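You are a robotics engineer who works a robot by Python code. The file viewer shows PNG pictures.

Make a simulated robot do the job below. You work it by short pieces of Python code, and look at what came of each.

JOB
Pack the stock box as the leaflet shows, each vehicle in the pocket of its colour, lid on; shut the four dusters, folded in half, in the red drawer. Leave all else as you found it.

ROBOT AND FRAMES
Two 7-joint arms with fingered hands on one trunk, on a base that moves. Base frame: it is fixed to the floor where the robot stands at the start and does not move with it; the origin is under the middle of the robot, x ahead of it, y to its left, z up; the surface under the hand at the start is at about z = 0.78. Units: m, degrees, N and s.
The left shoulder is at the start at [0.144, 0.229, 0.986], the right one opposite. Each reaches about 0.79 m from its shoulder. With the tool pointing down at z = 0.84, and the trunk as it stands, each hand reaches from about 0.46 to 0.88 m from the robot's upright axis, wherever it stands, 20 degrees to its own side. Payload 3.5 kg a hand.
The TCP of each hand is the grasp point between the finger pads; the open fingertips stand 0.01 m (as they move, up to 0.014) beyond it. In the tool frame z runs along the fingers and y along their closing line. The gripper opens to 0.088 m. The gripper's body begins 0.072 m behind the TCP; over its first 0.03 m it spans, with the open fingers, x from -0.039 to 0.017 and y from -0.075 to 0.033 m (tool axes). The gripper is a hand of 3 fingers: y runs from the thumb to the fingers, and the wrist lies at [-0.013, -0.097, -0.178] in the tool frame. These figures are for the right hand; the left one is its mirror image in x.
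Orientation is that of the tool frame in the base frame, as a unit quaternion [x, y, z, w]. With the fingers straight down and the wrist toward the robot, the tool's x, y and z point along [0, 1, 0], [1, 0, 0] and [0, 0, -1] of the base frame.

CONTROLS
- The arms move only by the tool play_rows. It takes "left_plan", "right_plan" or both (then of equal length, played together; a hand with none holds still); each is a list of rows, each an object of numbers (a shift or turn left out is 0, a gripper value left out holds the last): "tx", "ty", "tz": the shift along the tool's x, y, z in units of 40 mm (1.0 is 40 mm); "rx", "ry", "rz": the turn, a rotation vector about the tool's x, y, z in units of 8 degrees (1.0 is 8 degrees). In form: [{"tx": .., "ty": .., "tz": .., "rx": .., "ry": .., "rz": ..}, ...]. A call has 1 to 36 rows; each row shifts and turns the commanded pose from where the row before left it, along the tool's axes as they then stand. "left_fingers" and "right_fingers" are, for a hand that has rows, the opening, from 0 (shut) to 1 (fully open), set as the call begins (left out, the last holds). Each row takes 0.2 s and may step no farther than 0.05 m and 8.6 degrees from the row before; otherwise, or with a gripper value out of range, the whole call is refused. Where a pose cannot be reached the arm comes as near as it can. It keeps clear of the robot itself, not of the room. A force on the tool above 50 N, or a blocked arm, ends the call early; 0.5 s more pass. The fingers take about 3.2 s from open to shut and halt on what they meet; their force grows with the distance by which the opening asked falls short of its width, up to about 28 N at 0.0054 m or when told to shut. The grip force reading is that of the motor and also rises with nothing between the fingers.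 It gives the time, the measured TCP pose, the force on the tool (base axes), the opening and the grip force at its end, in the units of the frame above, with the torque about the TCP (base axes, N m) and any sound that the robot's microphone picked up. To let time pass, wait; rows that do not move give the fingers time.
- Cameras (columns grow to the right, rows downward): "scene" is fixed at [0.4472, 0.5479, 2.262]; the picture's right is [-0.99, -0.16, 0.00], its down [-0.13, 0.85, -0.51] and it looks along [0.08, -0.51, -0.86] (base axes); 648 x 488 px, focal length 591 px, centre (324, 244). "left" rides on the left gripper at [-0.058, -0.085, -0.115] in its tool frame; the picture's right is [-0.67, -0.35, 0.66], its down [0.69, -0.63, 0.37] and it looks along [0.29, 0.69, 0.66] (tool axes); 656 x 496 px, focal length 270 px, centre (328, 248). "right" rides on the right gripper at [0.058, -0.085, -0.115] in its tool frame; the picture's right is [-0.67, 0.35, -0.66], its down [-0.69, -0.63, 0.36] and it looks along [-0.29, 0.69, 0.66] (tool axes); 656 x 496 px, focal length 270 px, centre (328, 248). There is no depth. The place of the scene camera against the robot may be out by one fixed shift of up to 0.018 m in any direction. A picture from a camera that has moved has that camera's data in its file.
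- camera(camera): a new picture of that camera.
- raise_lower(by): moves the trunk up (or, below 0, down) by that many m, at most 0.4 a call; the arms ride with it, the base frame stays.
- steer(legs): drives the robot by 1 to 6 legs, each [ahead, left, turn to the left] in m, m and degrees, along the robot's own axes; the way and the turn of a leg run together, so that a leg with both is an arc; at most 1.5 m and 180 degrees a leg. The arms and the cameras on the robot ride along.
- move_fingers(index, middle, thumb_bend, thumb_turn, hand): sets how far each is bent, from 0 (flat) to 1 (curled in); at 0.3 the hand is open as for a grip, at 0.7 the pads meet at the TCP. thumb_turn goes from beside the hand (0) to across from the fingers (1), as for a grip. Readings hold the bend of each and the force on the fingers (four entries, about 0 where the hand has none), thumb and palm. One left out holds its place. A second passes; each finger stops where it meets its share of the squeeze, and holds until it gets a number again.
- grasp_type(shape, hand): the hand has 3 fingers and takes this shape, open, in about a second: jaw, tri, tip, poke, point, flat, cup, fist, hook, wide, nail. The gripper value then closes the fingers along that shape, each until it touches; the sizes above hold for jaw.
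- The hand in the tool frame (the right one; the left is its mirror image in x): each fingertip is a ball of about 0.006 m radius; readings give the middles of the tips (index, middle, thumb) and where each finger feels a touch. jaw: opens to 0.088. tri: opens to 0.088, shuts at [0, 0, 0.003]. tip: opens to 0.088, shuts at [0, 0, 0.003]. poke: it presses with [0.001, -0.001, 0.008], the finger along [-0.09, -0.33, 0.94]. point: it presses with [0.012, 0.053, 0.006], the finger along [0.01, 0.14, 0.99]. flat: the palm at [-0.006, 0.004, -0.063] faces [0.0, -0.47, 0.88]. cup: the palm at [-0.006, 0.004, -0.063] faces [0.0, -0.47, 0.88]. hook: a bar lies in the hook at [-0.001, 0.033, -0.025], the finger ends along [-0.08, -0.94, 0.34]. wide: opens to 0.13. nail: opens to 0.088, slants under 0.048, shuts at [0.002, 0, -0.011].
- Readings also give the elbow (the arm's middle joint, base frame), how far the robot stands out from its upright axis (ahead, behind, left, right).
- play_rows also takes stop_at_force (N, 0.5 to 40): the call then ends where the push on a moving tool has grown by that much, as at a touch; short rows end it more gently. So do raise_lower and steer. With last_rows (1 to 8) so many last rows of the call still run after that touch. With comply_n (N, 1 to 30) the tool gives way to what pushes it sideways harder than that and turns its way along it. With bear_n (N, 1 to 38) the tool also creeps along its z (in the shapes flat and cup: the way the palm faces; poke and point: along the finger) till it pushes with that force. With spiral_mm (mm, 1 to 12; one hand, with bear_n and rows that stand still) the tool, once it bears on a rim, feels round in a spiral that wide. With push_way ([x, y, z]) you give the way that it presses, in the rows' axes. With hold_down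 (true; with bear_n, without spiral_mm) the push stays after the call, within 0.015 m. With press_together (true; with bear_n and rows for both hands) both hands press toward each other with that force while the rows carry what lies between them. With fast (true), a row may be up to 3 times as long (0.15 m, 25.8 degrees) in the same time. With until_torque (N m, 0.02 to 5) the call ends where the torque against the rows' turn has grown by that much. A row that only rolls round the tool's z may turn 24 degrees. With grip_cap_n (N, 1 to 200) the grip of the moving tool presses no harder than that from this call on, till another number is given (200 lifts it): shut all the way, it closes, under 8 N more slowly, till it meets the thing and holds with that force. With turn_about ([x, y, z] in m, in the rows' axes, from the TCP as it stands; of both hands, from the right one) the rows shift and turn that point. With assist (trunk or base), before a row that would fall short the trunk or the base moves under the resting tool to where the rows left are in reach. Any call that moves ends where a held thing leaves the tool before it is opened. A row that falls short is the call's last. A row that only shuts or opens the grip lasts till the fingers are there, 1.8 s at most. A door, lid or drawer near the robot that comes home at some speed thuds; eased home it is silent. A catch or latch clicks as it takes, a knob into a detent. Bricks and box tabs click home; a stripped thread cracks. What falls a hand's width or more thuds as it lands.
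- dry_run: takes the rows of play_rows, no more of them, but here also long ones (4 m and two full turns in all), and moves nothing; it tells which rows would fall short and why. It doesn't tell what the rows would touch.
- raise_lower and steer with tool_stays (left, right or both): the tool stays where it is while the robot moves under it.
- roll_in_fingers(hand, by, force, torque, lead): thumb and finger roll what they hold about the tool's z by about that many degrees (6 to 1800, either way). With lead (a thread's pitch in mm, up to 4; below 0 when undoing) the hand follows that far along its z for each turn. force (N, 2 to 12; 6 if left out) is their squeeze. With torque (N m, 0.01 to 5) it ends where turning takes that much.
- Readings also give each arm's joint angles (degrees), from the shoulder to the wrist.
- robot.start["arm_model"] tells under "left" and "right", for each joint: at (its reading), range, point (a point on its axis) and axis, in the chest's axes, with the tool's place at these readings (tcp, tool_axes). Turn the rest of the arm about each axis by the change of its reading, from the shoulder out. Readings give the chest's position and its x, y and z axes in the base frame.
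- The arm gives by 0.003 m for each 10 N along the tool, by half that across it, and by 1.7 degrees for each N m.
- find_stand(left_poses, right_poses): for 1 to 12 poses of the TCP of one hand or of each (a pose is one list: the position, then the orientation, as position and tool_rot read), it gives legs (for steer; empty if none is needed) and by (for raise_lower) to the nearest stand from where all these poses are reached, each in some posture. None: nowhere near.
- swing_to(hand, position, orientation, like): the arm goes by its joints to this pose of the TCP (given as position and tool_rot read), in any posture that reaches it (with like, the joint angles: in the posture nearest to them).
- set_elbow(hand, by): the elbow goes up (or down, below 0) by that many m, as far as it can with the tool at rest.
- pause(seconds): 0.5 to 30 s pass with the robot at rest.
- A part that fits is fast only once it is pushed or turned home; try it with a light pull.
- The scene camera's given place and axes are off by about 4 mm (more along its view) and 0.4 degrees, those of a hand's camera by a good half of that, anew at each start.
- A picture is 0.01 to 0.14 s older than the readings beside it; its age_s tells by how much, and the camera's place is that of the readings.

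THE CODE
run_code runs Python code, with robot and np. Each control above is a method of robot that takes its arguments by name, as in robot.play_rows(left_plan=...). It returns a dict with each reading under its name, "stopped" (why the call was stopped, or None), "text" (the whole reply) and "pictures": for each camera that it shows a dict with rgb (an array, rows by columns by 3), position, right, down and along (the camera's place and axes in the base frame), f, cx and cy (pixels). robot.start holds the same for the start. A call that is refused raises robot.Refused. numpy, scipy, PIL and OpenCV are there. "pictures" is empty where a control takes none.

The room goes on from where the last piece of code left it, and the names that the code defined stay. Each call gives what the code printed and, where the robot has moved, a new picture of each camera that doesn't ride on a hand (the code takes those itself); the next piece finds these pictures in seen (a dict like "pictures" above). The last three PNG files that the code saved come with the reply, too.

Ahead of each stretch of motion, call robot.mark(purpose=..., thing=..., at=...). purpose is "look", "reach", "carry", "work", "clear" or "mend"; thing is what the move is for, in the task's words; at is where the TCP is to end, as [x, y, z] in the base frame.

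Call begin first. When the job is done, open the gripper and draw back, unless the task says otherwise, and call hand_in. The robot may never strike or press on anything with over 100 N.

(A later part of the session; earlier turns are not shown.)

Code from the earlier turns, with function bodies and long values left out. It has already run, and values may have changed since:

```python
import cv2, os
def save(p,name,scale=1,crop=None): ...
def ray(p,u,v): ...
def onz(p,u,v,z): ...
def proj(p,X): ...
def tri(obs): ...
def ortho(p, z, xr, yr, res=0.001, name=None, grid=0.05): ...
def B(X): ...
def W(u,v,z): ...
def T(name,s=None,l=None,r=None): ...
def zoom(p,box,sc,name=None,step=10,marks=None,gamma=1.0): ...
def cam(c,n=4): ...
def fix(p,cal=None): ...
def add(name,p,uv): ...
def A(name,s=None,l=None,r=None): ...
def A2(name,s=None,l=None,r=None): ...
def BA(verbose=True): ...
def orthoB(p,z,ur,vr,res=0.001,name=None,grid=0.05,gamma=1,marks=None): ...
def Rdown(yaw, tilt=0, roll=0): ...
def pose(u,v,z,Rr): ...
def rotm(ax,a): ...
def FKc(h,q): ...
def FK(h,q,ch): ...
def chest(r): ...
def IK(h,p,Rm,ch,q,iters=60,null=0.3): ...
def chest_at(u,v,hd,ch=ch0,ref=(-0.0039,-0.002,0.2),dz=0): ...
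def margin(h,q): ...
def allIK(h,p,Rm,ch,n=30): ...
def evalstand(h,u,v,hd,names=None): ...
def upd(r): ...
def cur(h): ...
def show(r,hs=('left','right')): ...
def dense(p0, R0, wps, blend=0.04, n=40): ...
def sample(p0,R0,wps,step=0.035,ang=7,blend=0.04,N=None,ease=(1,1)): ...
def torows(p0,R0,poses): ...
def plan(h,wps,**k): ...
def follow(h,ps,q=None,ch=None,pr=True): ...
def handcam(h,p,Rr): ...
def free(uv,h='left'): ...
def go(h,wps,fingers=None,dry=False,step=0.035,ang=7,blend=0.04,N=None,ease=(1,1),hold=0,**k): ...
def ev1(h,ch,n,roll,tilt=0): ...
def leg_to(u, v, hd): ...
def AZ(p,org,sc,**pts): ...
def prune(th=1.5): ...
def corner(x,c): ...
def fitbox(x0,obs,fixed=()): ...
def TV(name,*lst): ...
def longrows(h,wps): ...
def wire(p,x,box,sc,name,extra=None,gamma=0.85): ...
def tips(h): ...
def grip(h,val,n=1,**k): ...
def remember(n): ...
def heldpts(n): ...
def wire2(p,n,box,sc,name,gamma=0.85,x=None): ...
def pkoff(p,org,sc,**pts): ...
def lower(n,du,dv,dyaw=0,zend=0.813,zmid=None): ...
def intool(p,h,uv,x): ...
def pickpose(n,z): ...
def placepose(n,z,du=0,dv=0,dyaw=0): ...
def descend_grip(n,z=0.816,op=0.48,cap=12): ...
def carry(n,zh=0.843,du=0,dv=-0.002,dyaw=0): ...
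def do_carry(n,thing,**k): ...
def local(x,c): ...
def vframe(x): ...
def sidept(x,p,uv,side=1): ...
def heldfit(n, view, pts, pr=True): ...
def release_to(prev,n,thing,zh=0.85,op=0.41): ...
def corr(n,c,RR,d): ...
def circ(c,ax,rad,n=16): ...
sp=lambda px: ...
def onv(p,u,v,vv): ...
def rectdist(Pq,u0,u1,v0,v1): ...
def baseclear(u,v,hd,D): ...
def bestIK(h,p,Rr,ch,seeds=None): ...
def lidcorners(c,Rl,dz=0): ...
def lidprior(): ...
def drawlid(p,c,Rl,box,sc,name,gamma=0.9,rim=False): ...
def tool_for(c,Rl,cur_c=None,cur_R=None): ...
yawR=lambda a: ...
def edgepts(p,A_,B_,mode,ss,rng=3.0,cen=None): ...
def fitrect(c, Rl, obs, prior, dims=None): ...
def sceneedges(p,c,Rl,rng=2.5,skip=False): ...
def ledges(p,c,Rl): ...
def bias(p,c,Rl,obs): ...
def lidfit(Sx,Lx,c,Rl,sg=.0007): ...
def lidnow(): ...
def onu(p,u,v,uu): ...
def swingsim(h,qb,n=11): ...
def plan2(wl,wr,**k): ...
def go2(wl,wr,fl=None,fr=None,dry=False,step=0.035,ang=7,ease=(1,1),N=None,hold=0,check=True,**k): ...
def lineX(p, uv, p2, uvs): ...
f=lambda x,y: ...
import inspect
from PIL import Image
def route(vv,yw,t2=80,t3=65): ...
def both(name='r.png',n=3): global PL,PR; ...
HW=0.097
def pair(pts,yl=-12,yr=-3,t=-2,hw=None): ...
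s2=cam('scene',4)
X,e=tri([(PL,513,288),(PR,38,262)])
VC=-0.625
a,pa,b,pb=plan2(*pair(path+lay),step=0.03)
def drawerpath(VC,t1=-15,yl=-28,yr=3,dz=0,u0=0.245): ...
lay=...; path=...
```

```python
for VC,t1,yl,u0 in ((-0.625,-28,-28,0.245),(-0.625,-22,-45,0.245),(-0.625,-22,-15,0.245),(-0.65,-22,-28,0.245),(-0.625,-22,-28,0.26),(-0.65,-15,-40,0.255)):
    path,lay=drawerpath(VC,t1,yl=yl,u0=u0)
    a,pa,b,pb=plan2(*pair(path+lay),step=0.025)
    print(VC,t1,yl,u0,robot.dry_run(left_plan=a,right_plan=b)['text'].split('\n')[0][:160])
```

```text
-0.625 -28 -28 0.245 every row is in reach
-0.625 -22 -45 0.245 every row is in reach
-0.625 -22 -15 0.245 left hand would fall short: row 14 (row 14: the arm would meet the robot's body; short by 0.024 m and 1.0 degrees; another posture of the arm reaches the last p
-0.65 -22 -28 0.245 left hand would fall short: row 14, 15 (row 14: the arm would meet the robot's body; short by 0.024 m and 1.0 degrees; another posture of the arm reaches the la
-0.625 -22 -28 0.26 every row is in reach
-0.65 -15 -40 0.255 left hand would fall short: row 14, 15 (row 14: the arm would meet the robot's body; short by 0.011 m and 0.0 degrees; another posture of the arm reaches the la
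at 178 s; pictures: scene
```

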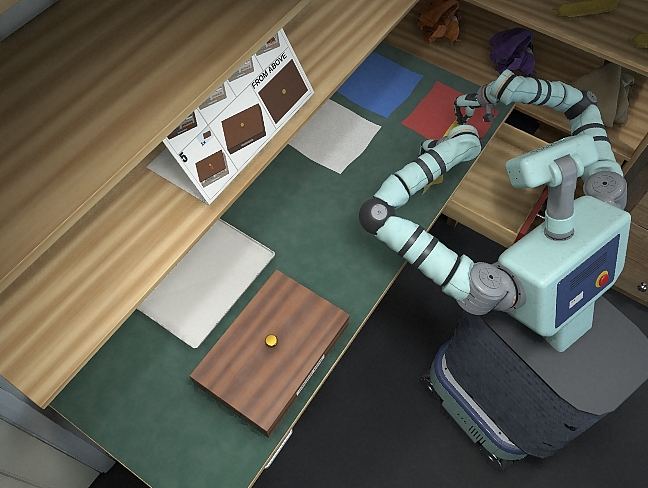

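```python
VC=-0.612
path,lay=drawerpath(VC,-27,yl=-25,yr=0,u0=0.25)
a,pa,b,pb=plan2(*pair(path+lay),step=0.025)
d=robot.dry_run(left_plan=a,right_plan=b)['text'].split('\n')[0][:160];print(d)
if 'every row' in d:
    robot.mark(purpose='carry',thing='yellow duster',at=W(0.25,VC-HW,0.785).tolist())
    r=go2(*pair(path),step=0.025)
    both(n=1)
```

```text
every row is in reach
t 182.3 stopped: None
left B [ 0.2496 -0.5155  0.7842] y [ 0.808 -0.378 -0.453] z [-0.41   0.193 -0.892] F [ 1.1 -2.1  0.1] gap 0.0 grip 14.8 ff [0.1, 0.0, 0.0, 0.0, 0.0, 0.1] 
   q [114.6, 2.0, -70.3, 90.5, 117.9, -118.9, 144.7] elbow [ 0.409 -0.262  0.972]
right B [ 0.2497 -0.7094  0.7847] y [ 0.892  0.004 -0.453] z [-0.453  0.002 -0.892] F [ 0.2  1.5 -0.1] gap 0.0 grip 15.0 ff [0.0, 0.0, 0.0, 0.0, 0.0, 0.1] 
   q [53.0, 120.8, -43.0, 128.8, 121.9, -65.6, 32.3] elbow [-0.023 -0.753  1.1  ]
   err mm [[-0.4, -0.5, -0.8], [-0.3, -0.4, -0.3]] rows 17
at 183 s; pictures: scene, r.png
```

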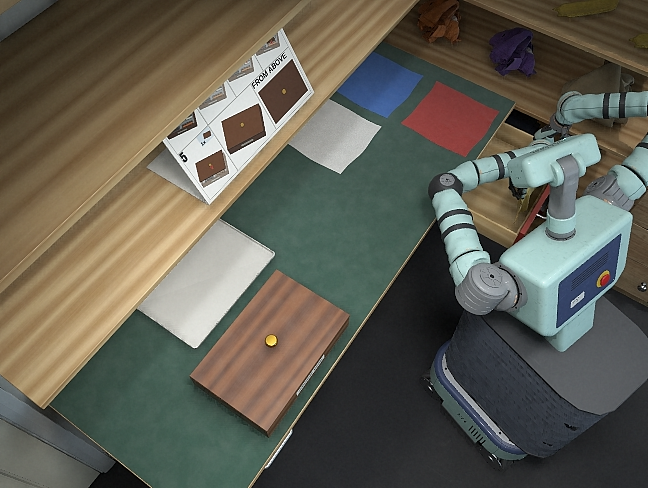

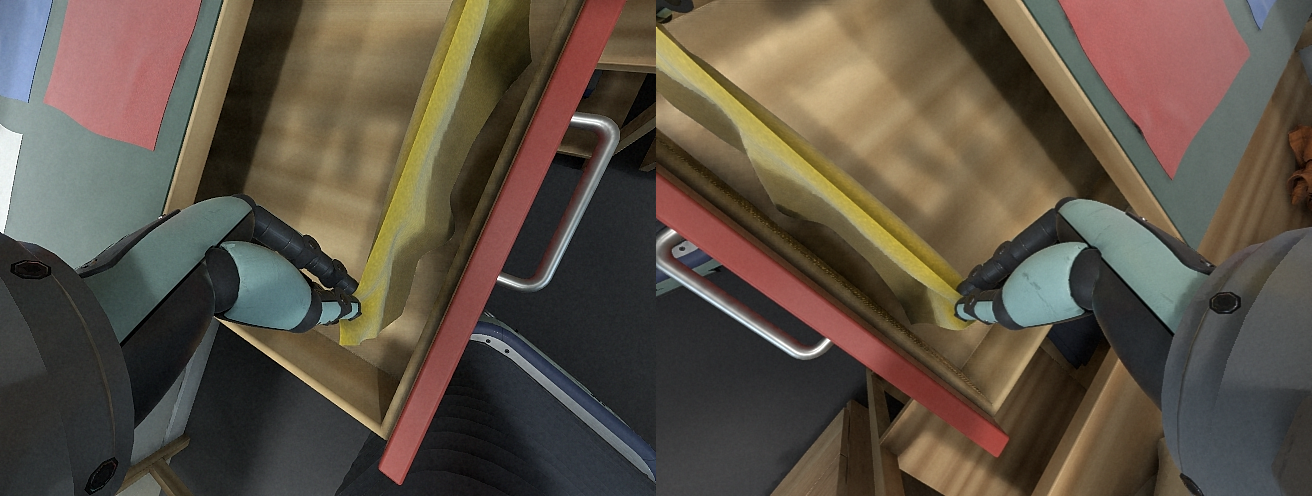

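```python
robot.mark(purpose='work',thing='yellow duster',at=W(0.374,VC-HW,0.672).tolist())
lay=[(0.29,VC,0.752,dict(yl=-24,yr=0,t=-18,b=0.02)),(0.338,VC,0.708,dict(yl=-20,yr=0,t=-2,b=0.02)),(0.376,VC,0.673,dict(yl=-16,yr=0,t=10))]
r=go2(*pair(lay),step=0.018,ang=5)
both(n=2)
```

```text
t 185.4 stopped: None
left B [ 0.3767 -0.514   0.6734] y [ 0.946 -0.274  0.175] z [ 0.169 -0.045 -0.985] F [-0.5 -0.7  1.3] gap 0.0 grip 15.0 ff [0.1, 0.0, 0.1, 0.0, 0.0, 0.0] 
   q [105.9, 3.6, -92.3, 93.0, 78.2, -120.7, 160.6] elbow [ 0.419 -0.243  0.917]
right B [ 0.376  -0.7099  0.6727] y [0.985 0.005 0.17 ] z [ 0.17  -0.004 -0.985] F [-0.7  1.7 -0.5] gap 0.0 grip 15.0 ff [0.0, 0.0, 0.0, 0.0, 0.1, 0.0] 
   q [35.4, 97.3, -42.6, 121.6, 38.3, -27.1, 67.5] elbow [ 0.009 -0.79   0.979]
   err mm [[0.7, 1.0, 0.4], [0.0, -0.9, -0.3]] rows 12
at 185 s; pictures: scene, r.png
```

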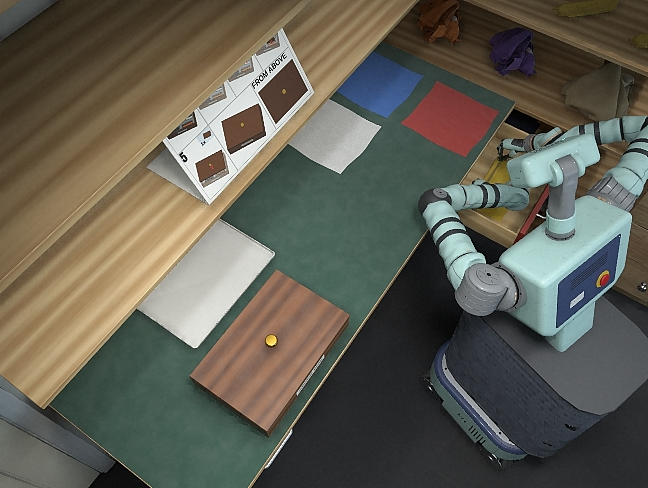

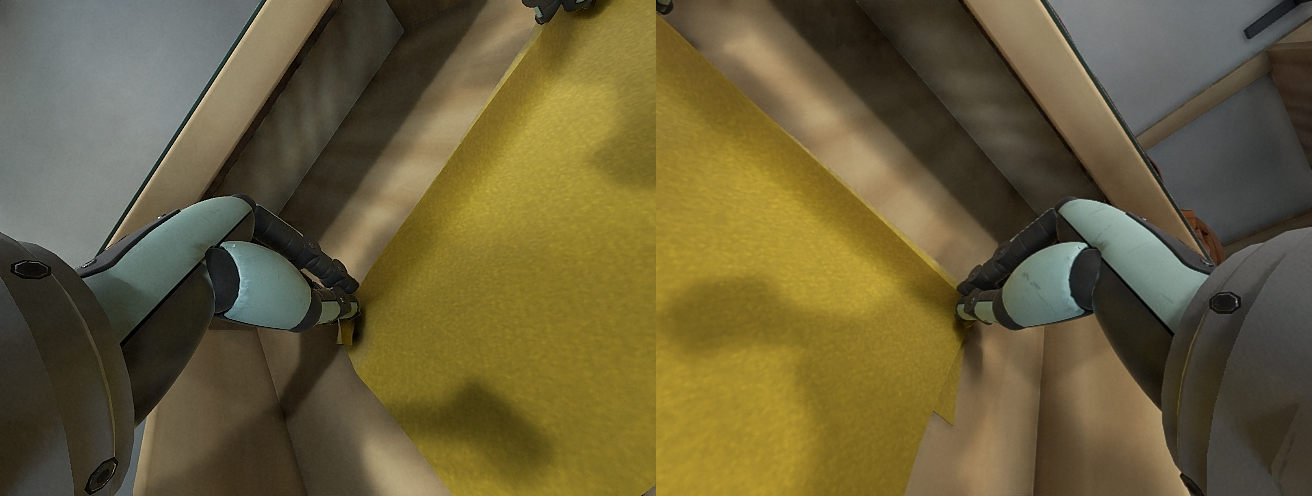

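```python
print(B(onz(PR,299,424,0.652)),B(onz(PR,278,411,0.654)))
I1=orthoB(PL,0.654,(0.2,0.5),(-0.82,-0.42),0.0006,gamma=0.7);I2=orthoB(PR,0.654,(0.2,0.5),(-0.82,-0.42),0.0006,gamma=0.7)
Image.fromarray(np.hstack([np.array(I1),np.array(I2)])).save('o2.png')
a=Image.fromarray(PL['rgb']).crop((290,250,450,460)).resize((640,840),Image.LANCZOS)
b=Image.fromarray(PR['rgb']).crop((220,250,380,460)).resize((640,840),Image.LANCZOS)
Image.fromarray((255*(np.hstack([np.array(a),np.array(b)])/255.)**0.6).astype(np.uint8)).save('z.png')
```

```text
[ 0.3261 -0.7383  0.652 ] [ 0.3244 -0.7233  0.654 ]
at 185 s; pictures: o2.png, z.png
```

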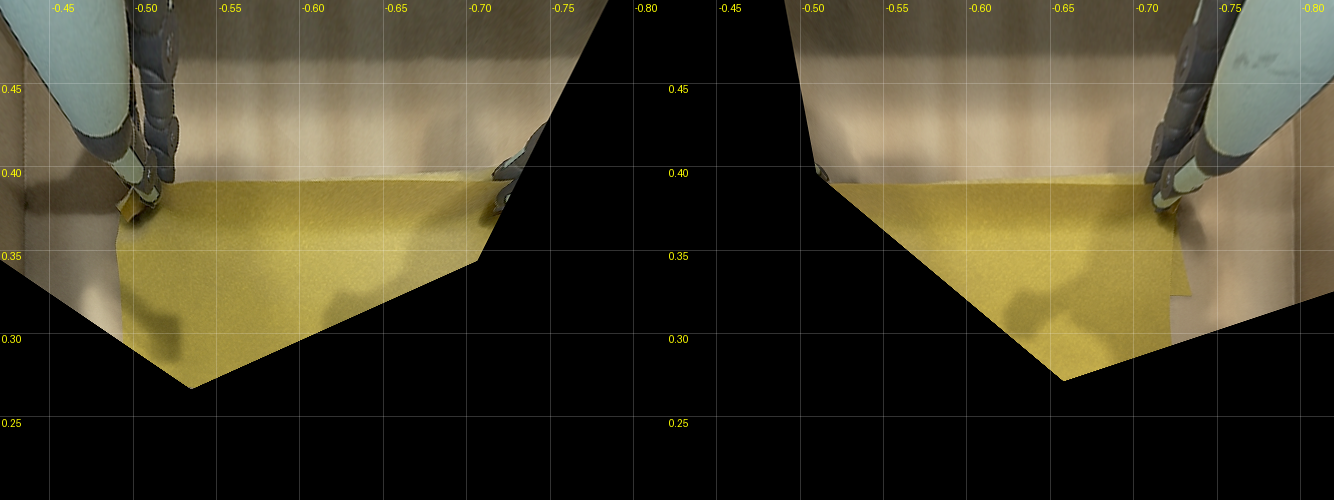

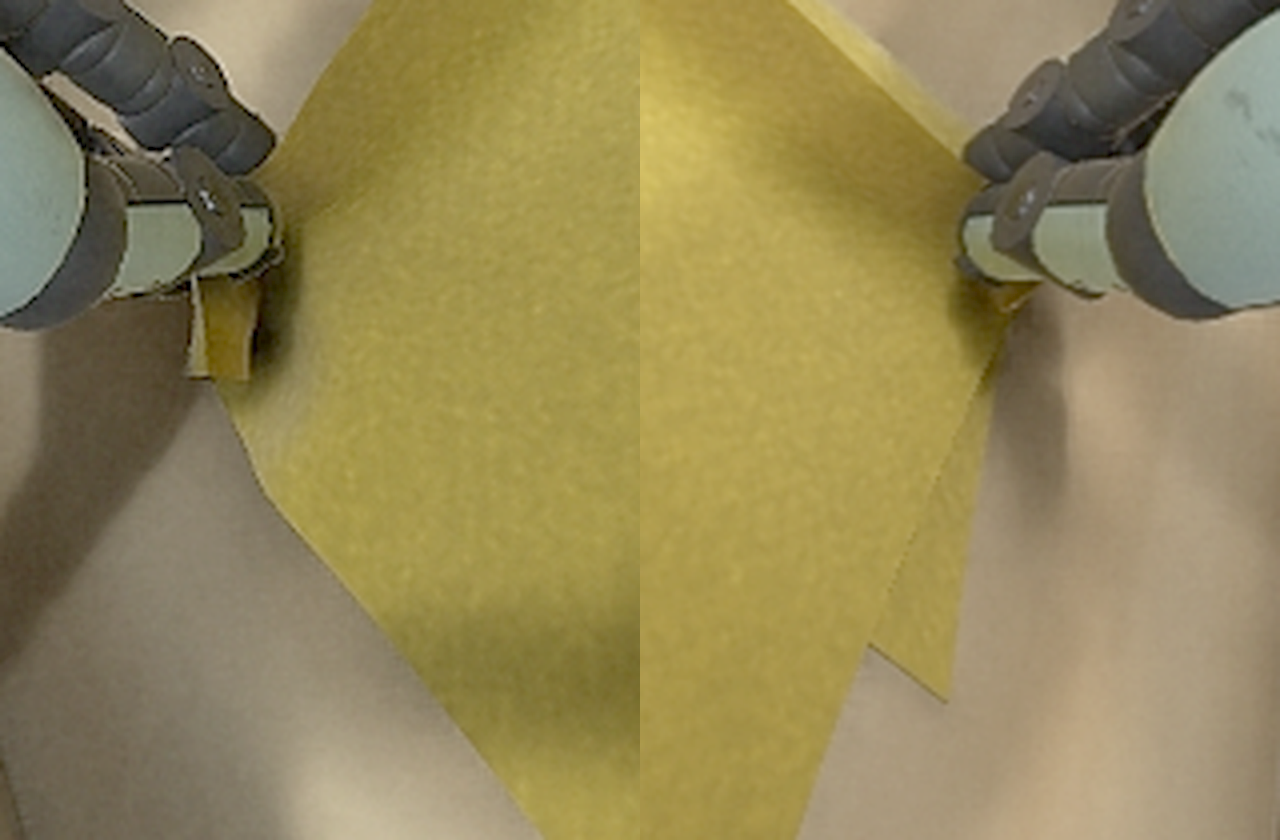

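```python
def O(t,yl=-16,yr=0,b=0.015,**k):return dict(t=t,yl=yl,yr=yr,b=b,**k)
up=[(0.36,VC,0.70,O(10)),(0.36,VC,0.765,O(8)),(0.388,VC,0.795,O(5))]
rev=[(0.385,VC,0.778,O(5)),(0.33,VC,0.764,O(-3,-18)),(0.35,VC,0.745,O(-3,-18)),(0.305,VC,0.705,O(-14,-22)),(0.255,VC,0.672,O(-27,-25))]
go2(*pair(up+rev),step=0.02,dry=True)
s2=cam('scene',4);orthoB(s2,0.654,(0.15,0.5),(-0.82,-0.40),0.0005,'o.png',gamma=0.7)
```

```text
19 every row is in reach
left fingertips at the last pose, as now bent (base frame): [[0.011, -0.579, 0.667], [0.02, -0.566, 0.671], [0.01, -0.57, 0.672]]
right fingertips at the last pose, as now bent (base frame): [[-0.065, -0.745, 0.667], [-0.074, -0.758, 0.669], [-0.075, -0.746, 0.671]]
at 185 s; pictures: scene, o.png
```

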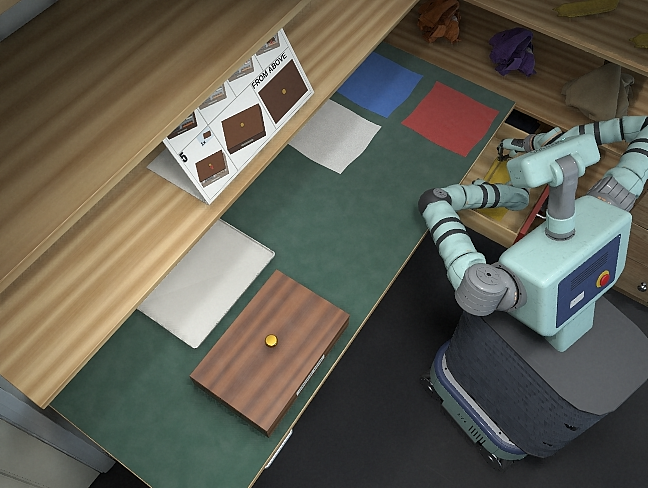

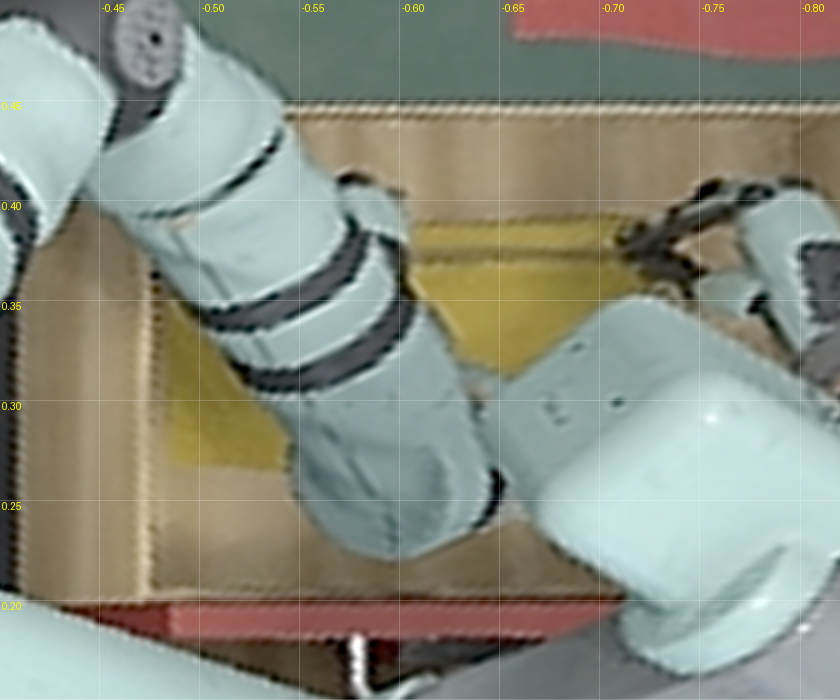

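```python
robot.mark(purpose='mend',thing='yellow duster',at=W(0.33,VC-HW,0.766).tolist())
up=[(0.36,VC,0.70,O(10)),(0.36,VC,0.765,O(8)),(0.388,VC,0.797,O(5))]
r=go2(*pair(up),step=0.02)
both(n=1);P1=(PL,PR)
```

```text
t 188.3 stopped: None
left B [ 0.3887 -0.5142  0.7977] y [ 0.958 -0.271  0.091] z [ 0.087 -0.027 -0.996] F [-0.8  0.2  0.9] gap 0.0 grip 14.9 ff [0.0, 0.0, 0.0, 0.0, 0.0, 0.1] 
   q [116.0, 11.3, -77.6, 97.8, 97.5, -128.2, 156.3] elbow [ 0.438 -0.228  0.989]
right B [ 0.3878 -0.709   0.7972] y [ 0.996 -0.002  0.095] z [ 0.095  0.004 -0.996] F [-1.6  2.1  0.7] gap 0.0 grip 14.2 ff [0.1, 0.0, 0.0, 0.0, 0.0, 0.0] 
   q [41.8, 109.3, -29.0, 123.7, 87.5, -38.5, 42.6] elbow [ 0.002 -0.777  1.051]
   err mm [[0.7, 0.8, 0.7], [-0.2, -0.0, 0.2]] rows 9
at 189 s; pictures: scene, r.png
```

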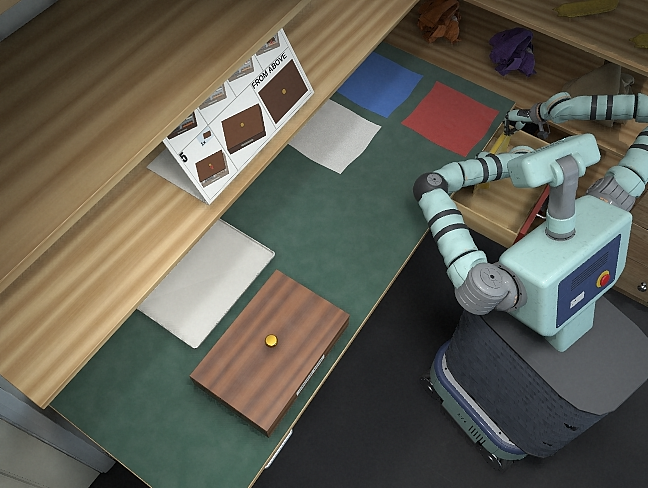

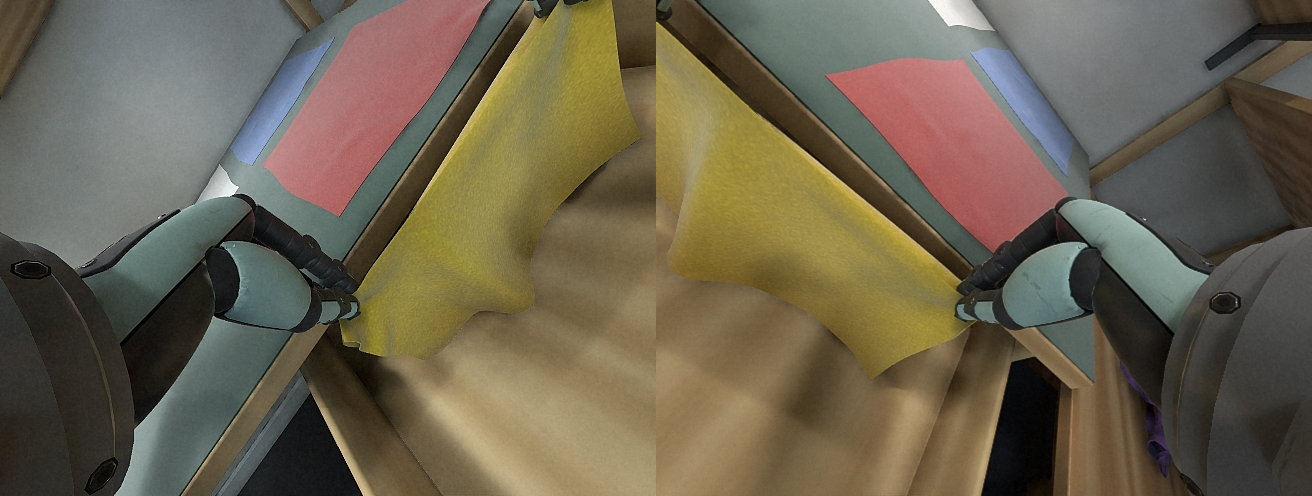

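```python
both(n=1)
for obs in ([(PL,639,137),(PR,220,377)],[(PL,533,303),(PR,13,268)]):
    X,e=tri(obs);print(B(X),e)
robot.mark(purpose='work',thing='yellow duster',at=W(0.32,VC-HW,0.76).tolist())
r=go2(*pair([(0.383,VC,0.773,O(5)),(0.315,VC,0.758,O(-15,-20))]),step=0.016)
both(n=1)
```

```text
[ 0.3696 -0.7284  0.6605] [[-6.1, -1.0], [-2.8, 4.1]]
[ 0.3511 -0.5795  0.6776] [[-1.8, -0.9], [-2.0, 1.5]]
t 191.0 stopped: None
left B [ 0.3145 -0.5145  0.758 ] y [ 0.907 -0.333 -0.259] z [-0.242  0.091 -0.966] F [-0.  -0.7 -0.2] gap 0.0 grip 14.6 ff [0.0, 0.0, 0.0, 0.1, 0.1, 0.1] 
   q [110.7, 6.3, -73.9, 93.8, 105.4, -121.0, 148.2] elbow [ 0.426 -0.242  0.955]
right B [ 0.3146 -0.7087  0.7584] y [ 0.966 -0.002 -0.26 ] z [-0.26  -0.006 -0.966] F [1.1 1.1 1.1] gap 0.0 grip 14.9 ff [0.1, 0.1, 0.0, 0.0, 0.1, 0.1] 
   q [41.1, 110.6, -31.0, 125.2, 104.8, -56.9, 38.7] elbow [-0.001 -0.775  1.056]
   err mm [[-0.5, 0.5, 0.0], [-0.4, 0.3, 0.4]] rows 8
at 191 s; pictures: scene, r.png
```

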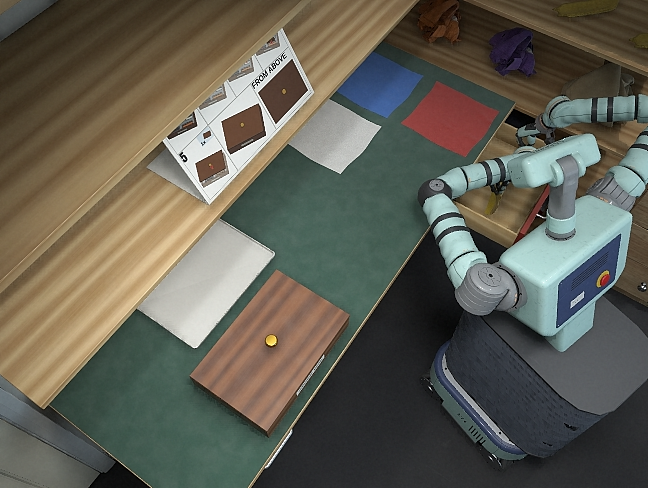

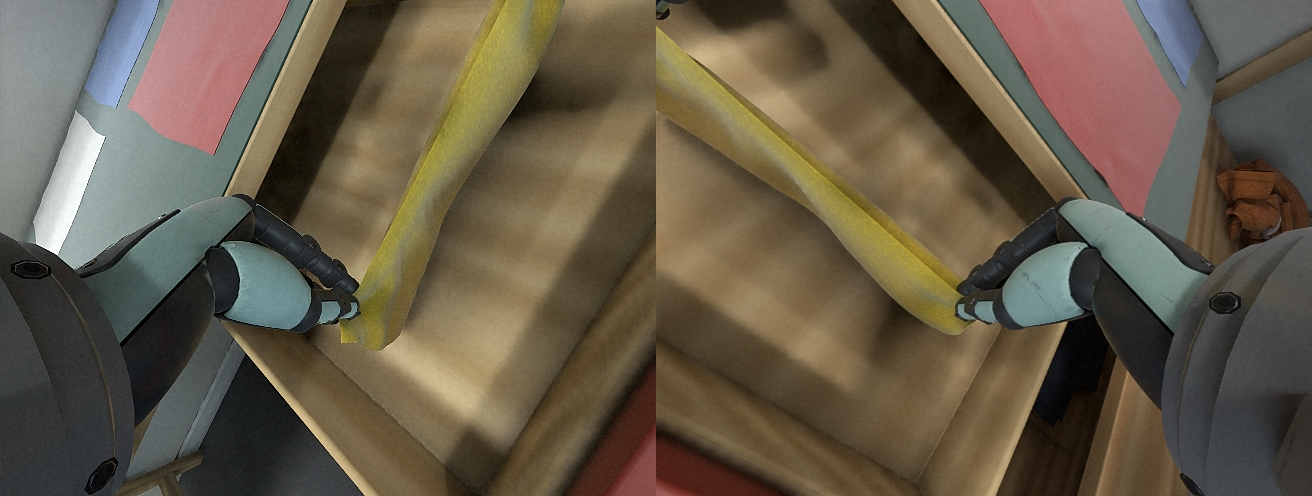

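```python
s2=cam('scene',6)
I=orthoB(s2,0.654,(0.2,0.46),(-0.70,-0.42),0.0004,'o.png',gamma=0.7)
a=Image.fromarray(PL['rgb']).crop((320,0,580,360)).resize((650,900),Image.LANCZOS)
b=Image.fromarray(PR['rgb']).crop((0,0,340,360)).resize((850,900),Image.LANCZOS)
Image.fromarray((255*(np.hstack([np.array(a),np.array(b)])/255.)**0.7).astype(np.uint8)).save('z.png')
```

```text
at 191 s; pictures: o.png, z.png
```

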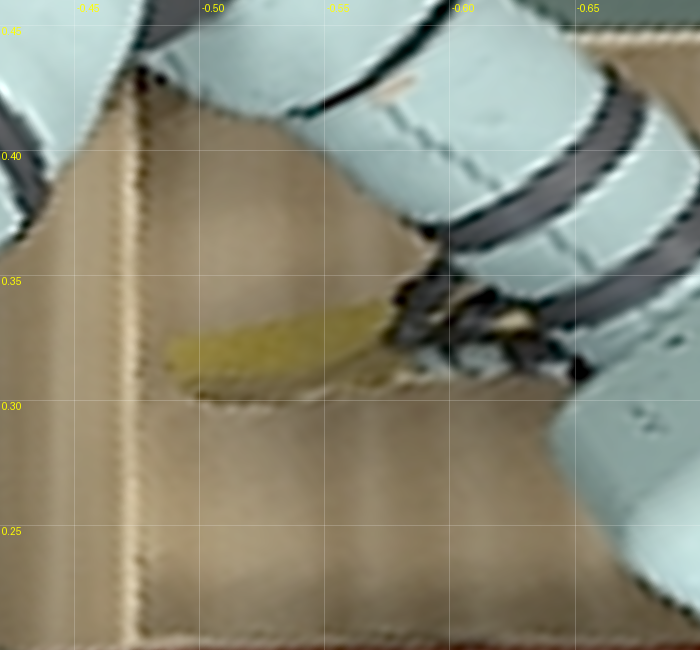

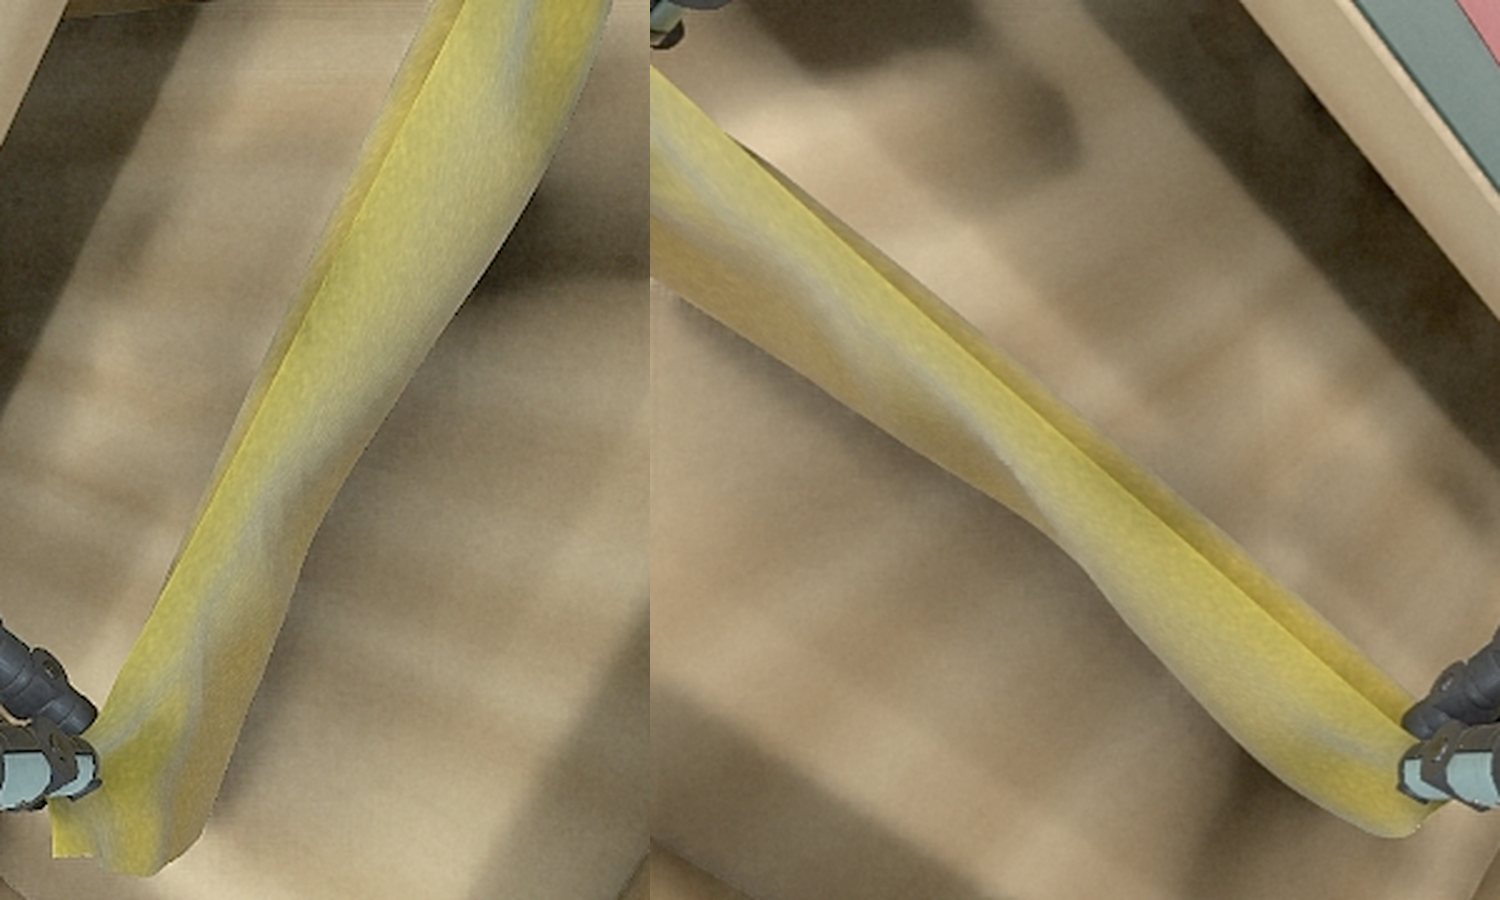

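```python
robot.mark(purpose='work',thing='yellow duster',at=W(0.285,VC-HW,0.693).tolist())
r=go2(*pair([(0.328,VC,0.742,O(-15,-20,b=0.008)),(0.283,VC,0.695,O(-25,-23))]),step=0.014)
both(n=2)
def ortho2(z,ur=(0.18,0.46),vr=(-0.80,-0.42),name='o2.png',res=0.00055,g=0.7):
    I1=orthoB(PL,z,ur,vr,res,gamma=g);I2=orthoB(PR,z,ur,vr,res,gamma=g)
    Image.fromarray(np.hstack([np.array(I1),np.array(I2)])).save(name)
ortho2(0.654)
```

```text
t 193.1 stopped: None
left B [ 0.2833 -0.5152  0.6946] y [ 0.836 -0.351 -0.422] z [-0.39   0.161 -0.907] F [ 0.3 -0.9 -0.6] gap 0.0 grip 15.0 ff [0.0, 0.0, 0.0, 0.0, 0.1, 0.0] 
   q [100.9, 1.7, -74.7, 88.2, 100.9, -115.7, 139.8] elbow [ 0.413 -0.243  0.897]
right B [ 0.2832 -0.7093  0.6952] y [ 0.903 -0.002 -0.429] z [-0.429  0.006 -0.903] F [-0.4  1.5  0.8] gap 0.0 grip 15.2 ff [0.0, 0.0, 0.0, 0.0, 0.1, 0.1] 
   q [39.3, 101.8, -35.2, 122.8, 102.3, -67.1, 41.8] elbow [ 0.011 -0.787  1.008]
   err mm [[0.3, -0.2, -0.4], [0.2, -0.3, 0.2]] rows 8
at 193 s; pictures: scene, r.png, o2.png
```

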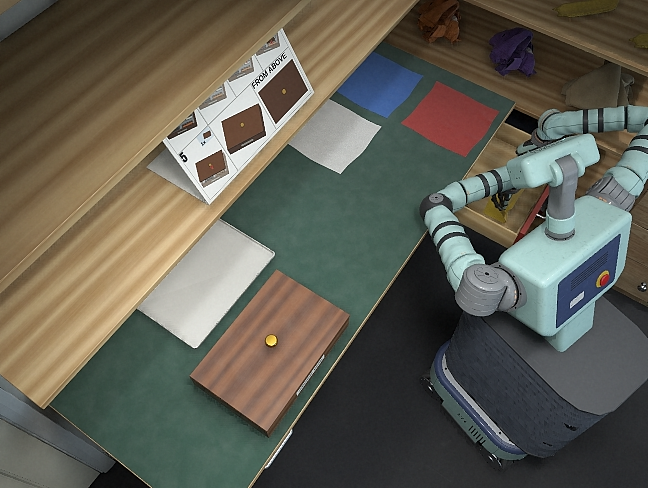

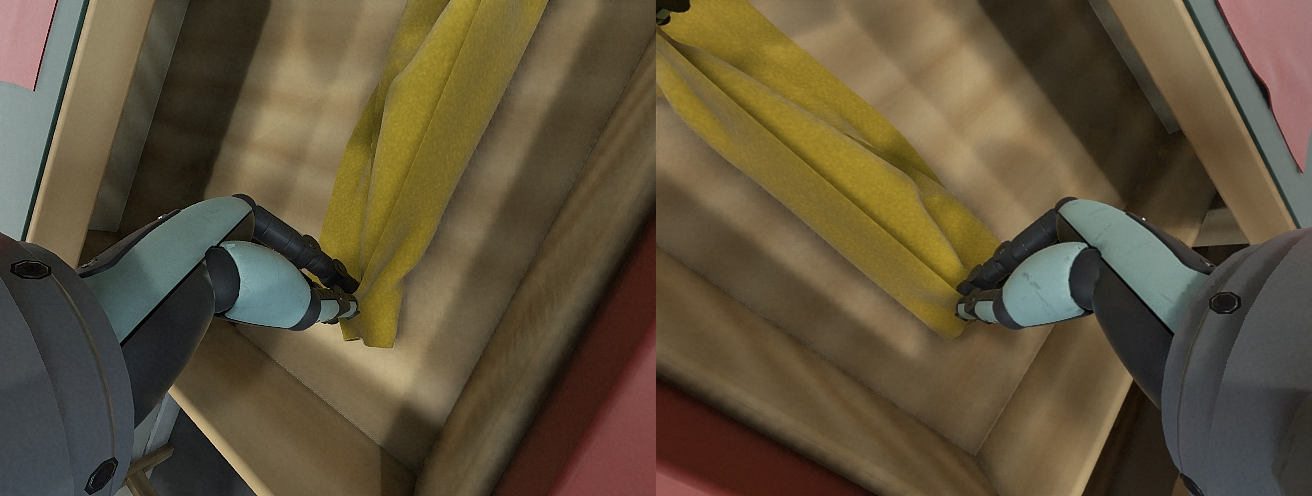

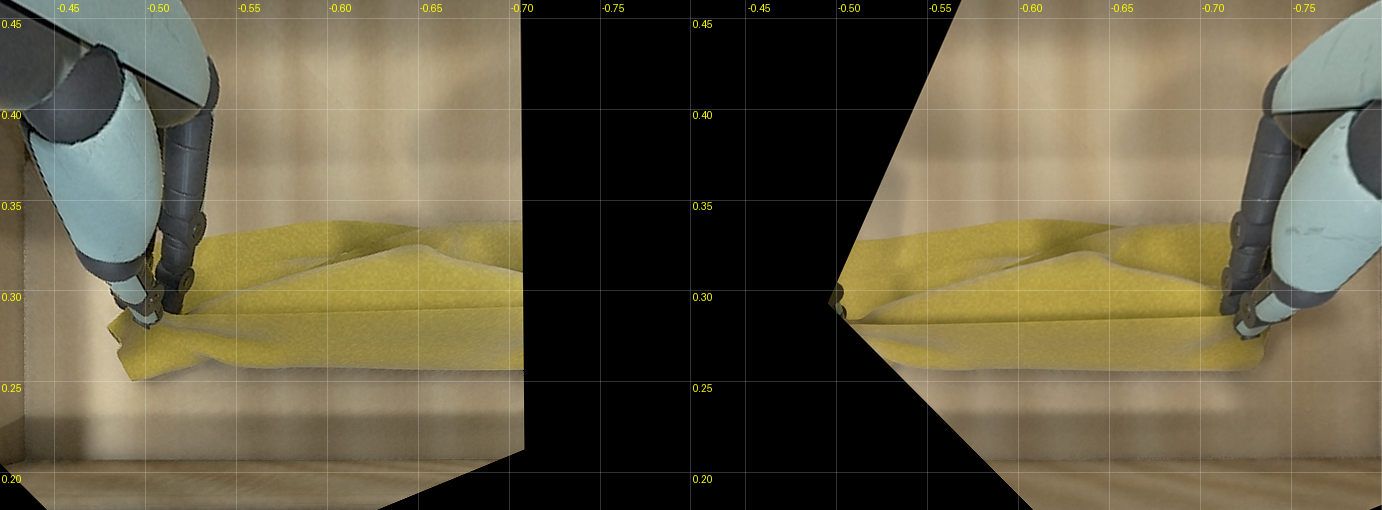

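```python
ortho2(0.654,(0.23,0.37),(-0.76,-0.47),'o2.png',0.0004,0.8)
I1=orthoB(PL,0.654,(0.23,0.37),(-0.76,-0.47),0.00025,gamma=0.9);I2=orthoB(PR,0.654,(0.23,0.37),(-0.76,-0.47),0.00025,gamma=0.9)
Image.fromarray(np.vstack([np.array(I1),np.array(I2)])).save('o2.png')
go2(*pair([(0.258,VC,0.682,O(-30,-25,b=0.008)),(0.238,VC,0.674,O(-36,-25))]),step=0.012,dry=True)
```

```text
6 every row is in reach
left fingertips at the last pose, as now bent (base frame): [[-0.006, -0.573, 0.668], [0.004, -0.558, 0.674], [-0.005, -0.563, 0.674]]
right fingertips at the last pose, as now bent (base frame): [[-0.082, -0.738, 0.669], [-0.09, -0.751, 0.672], [-0.089, -0.74, 0.675]]
at 193 s; pictures: scene, o2.png
```

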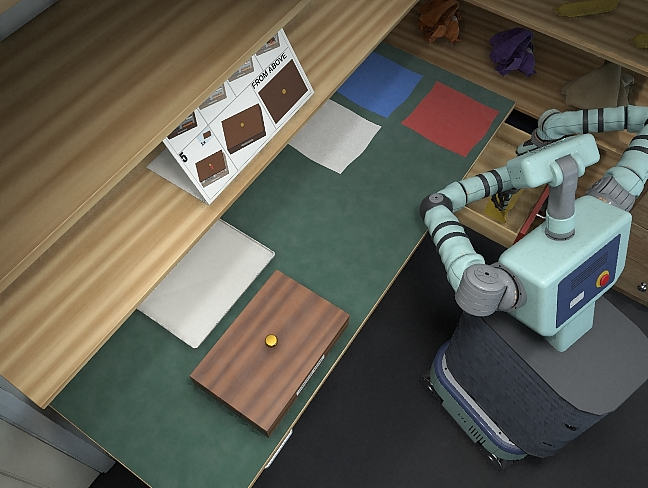

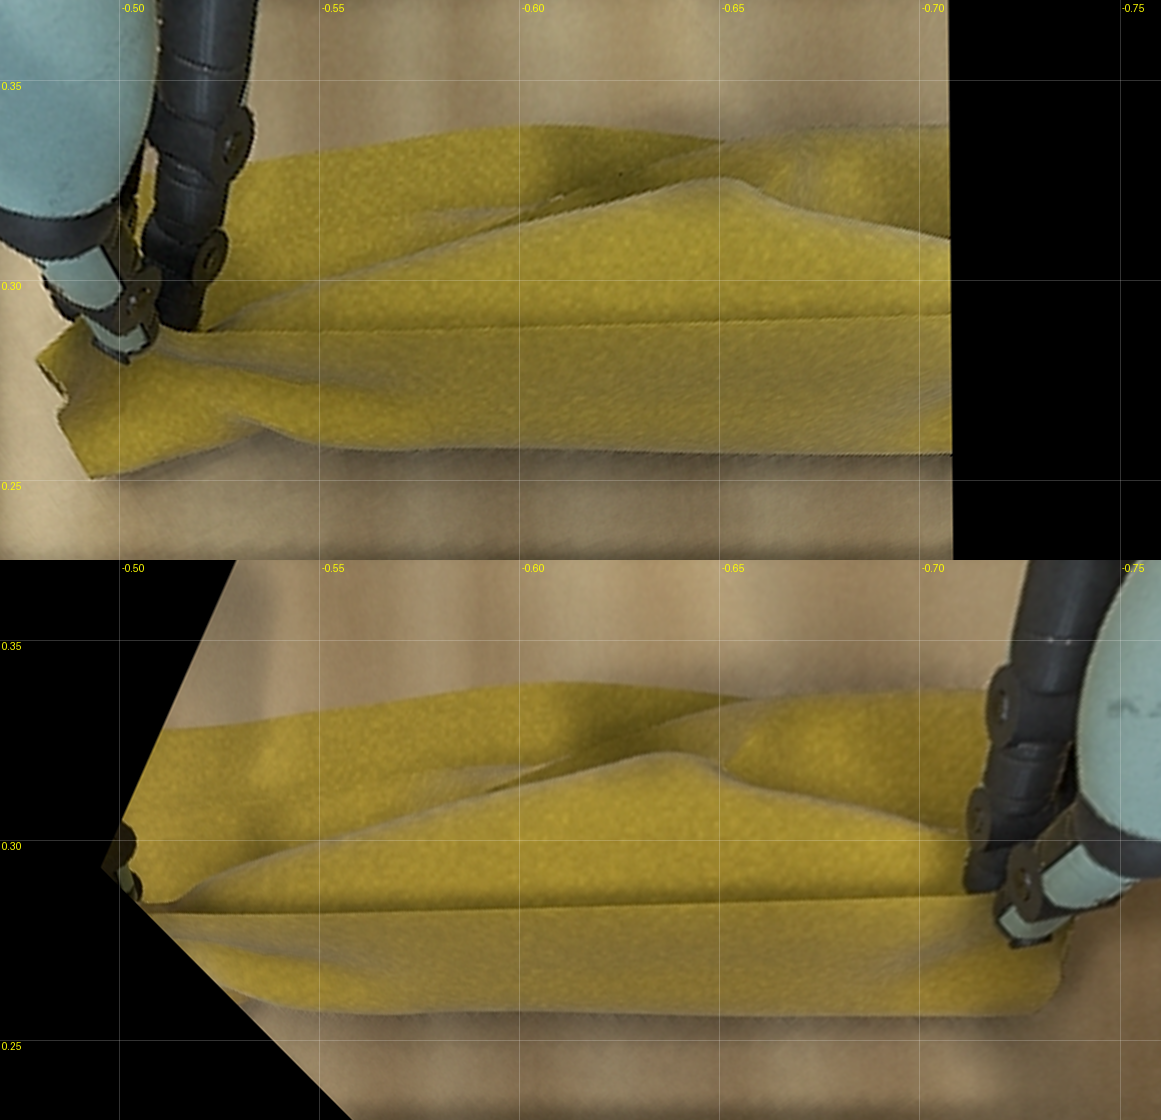

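```python
robot.mark(purpose='work',thing='yellow duster',at=W(0.243,VC-HW,0.684).tolist())
r=go2(*pair([(0.243,VC,0.686,O(-34,-25))]),step=0.01)
both(n=2)
def ortho2v(z,ur,vr,res=0.00028,g=0.85,name='o2.png'):
    I1=orthoB(PL,z,ur,vr,res,gamma=g);I2=orthoB(PR,z,ur,vr,res,gamma=g)
    Image.fromarray(np.vstack([np.array(I1),np.array(I2)])).save(name)
ortho2v(0.654,(0.20,0.37),(-0.77,-0.46))
```

```text
t 194.7 stopped: None
left B [ 0.2421 -0.5148  0.6859] y [ 0.751 -0.352 -0.558] z [-0.507  0.234 -0.83 ] F [ 0.5 -2.1 -0.2] gap 0.0 grip 15.2 ff [0.0, 0.0, 0.0, 0.0, 0.0, 0.1] 
   q [100.6, -1.8, -75.5, 83.9, 106.6, -111.4, 135.1] elbow [ 0.398 -0.256  0.894]
right B [ 0.2427 -0.7088  0.6863] y [ 0.833  0.001 -0.553] z [-0.553 -0.007 -0.833] F [1.  2.4 1.7] gap 0.0 grip 14.5 ff [0.0, 0.0, 0.0, 0.1, 0.0, 0.0] 
   q [38.2, 103.1, -37.5, 124.2, 106.0, -72.8, 42.6] elbow [ 0.007 -0.787  1.014]
   err mm [[-0.9, 0.2, -0.1], [-0.3, 0.2, 0.3]] rows 6
at 195 s; pictures: scene, r.png, o2.png
```

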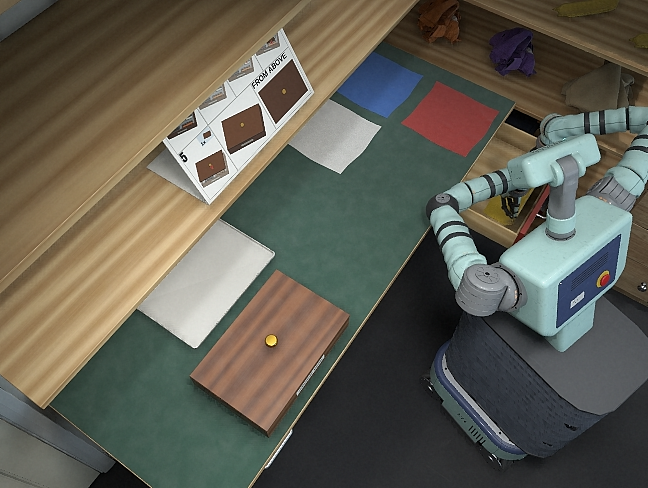

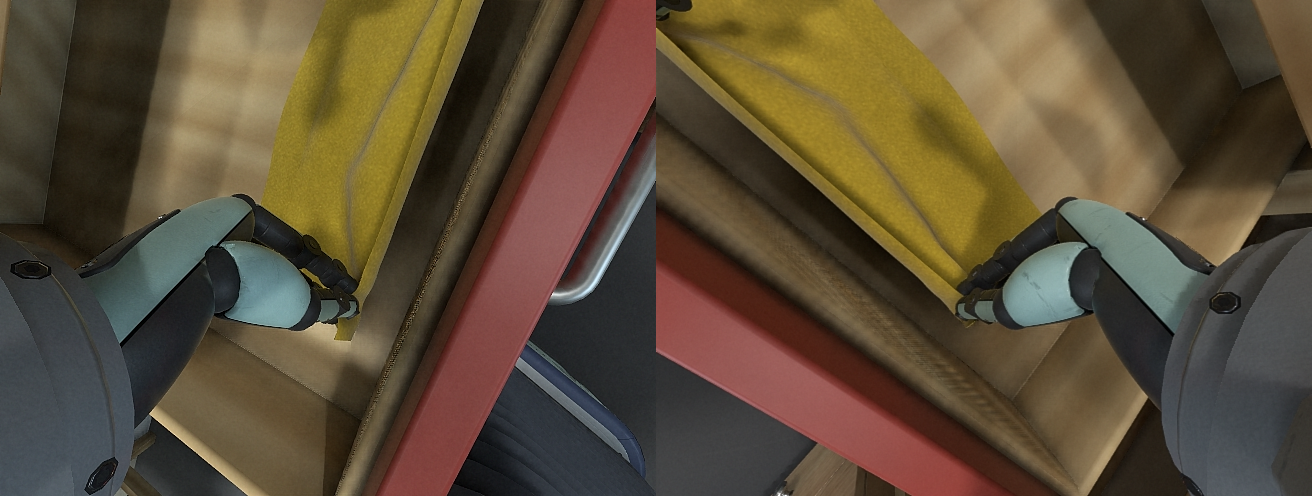

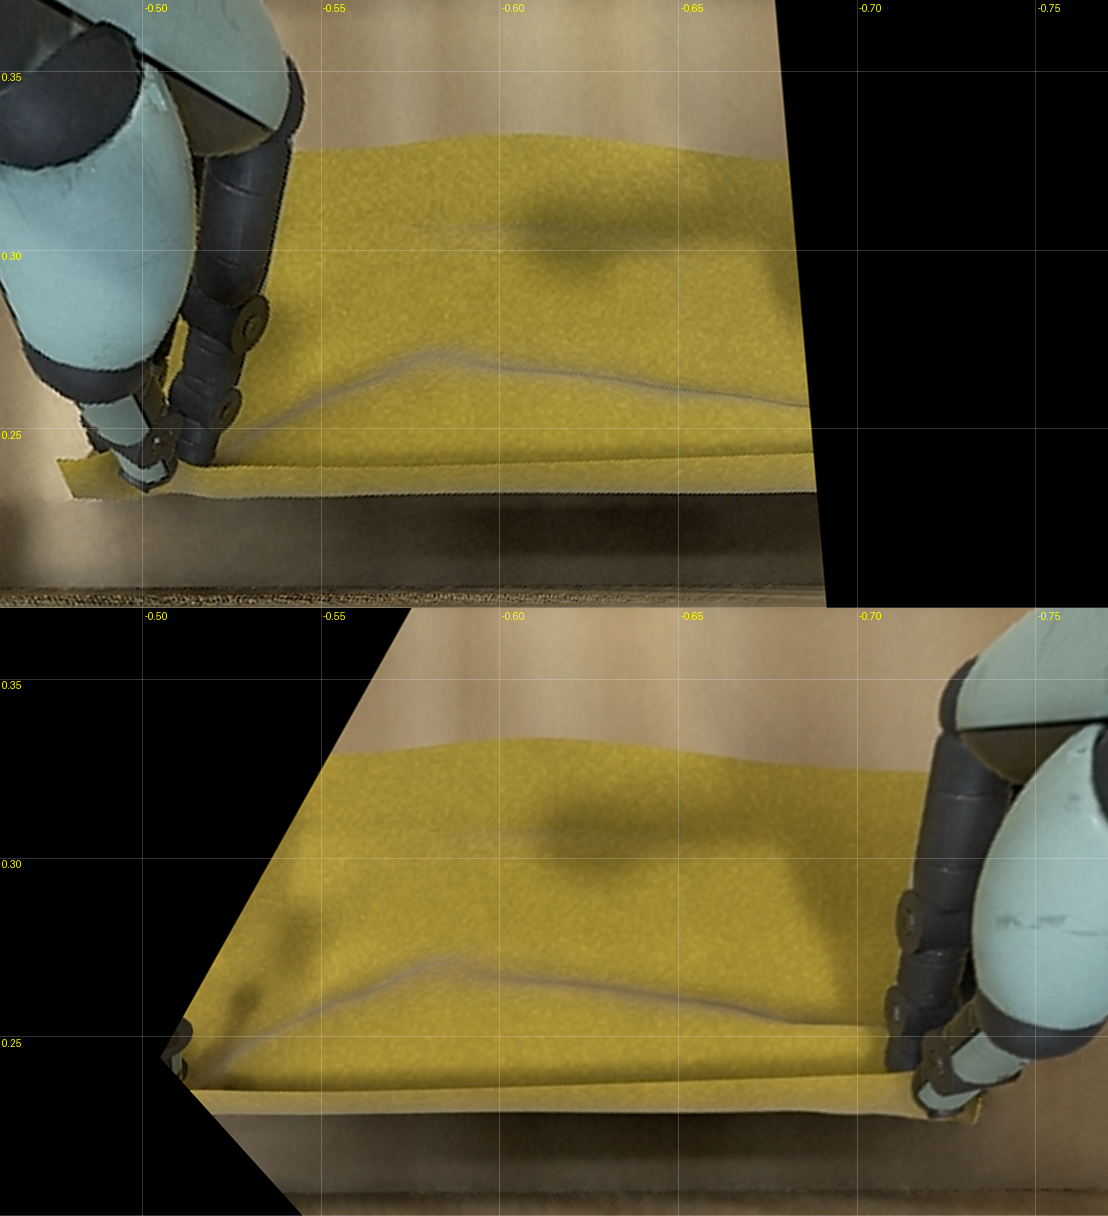

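```python
s2=cam('scene',8)
I=orthoB(s2,0.654,(0.19,0.38),(-0.66,-0.44),0.00025,'o.png',gamma=0.7)
I1=np.array(orthoB(PR,0.654,(0.24,0.35),(-0.73,-0.53),0.0002,grid=0)).astype(float)
I2=np.array(orthoB(PL,0.654,(0.24,0.35),(-0.73,-0.53),0.0002,grid=0)).astype(float)
def enh(I):
    g=cv2.GaussianBlur(I.mean(2),(0,0),sigmaX=14,sigmaY=3);m=np.median(g);return np.clip(128+(g-m)*6,0,255).astype(np.uint8)
Image.fromarray(np.vstack([enh(I2),enh(I1)])).save('z.png')
```

```text
at 195 s; pictures: o.png, z.png
```

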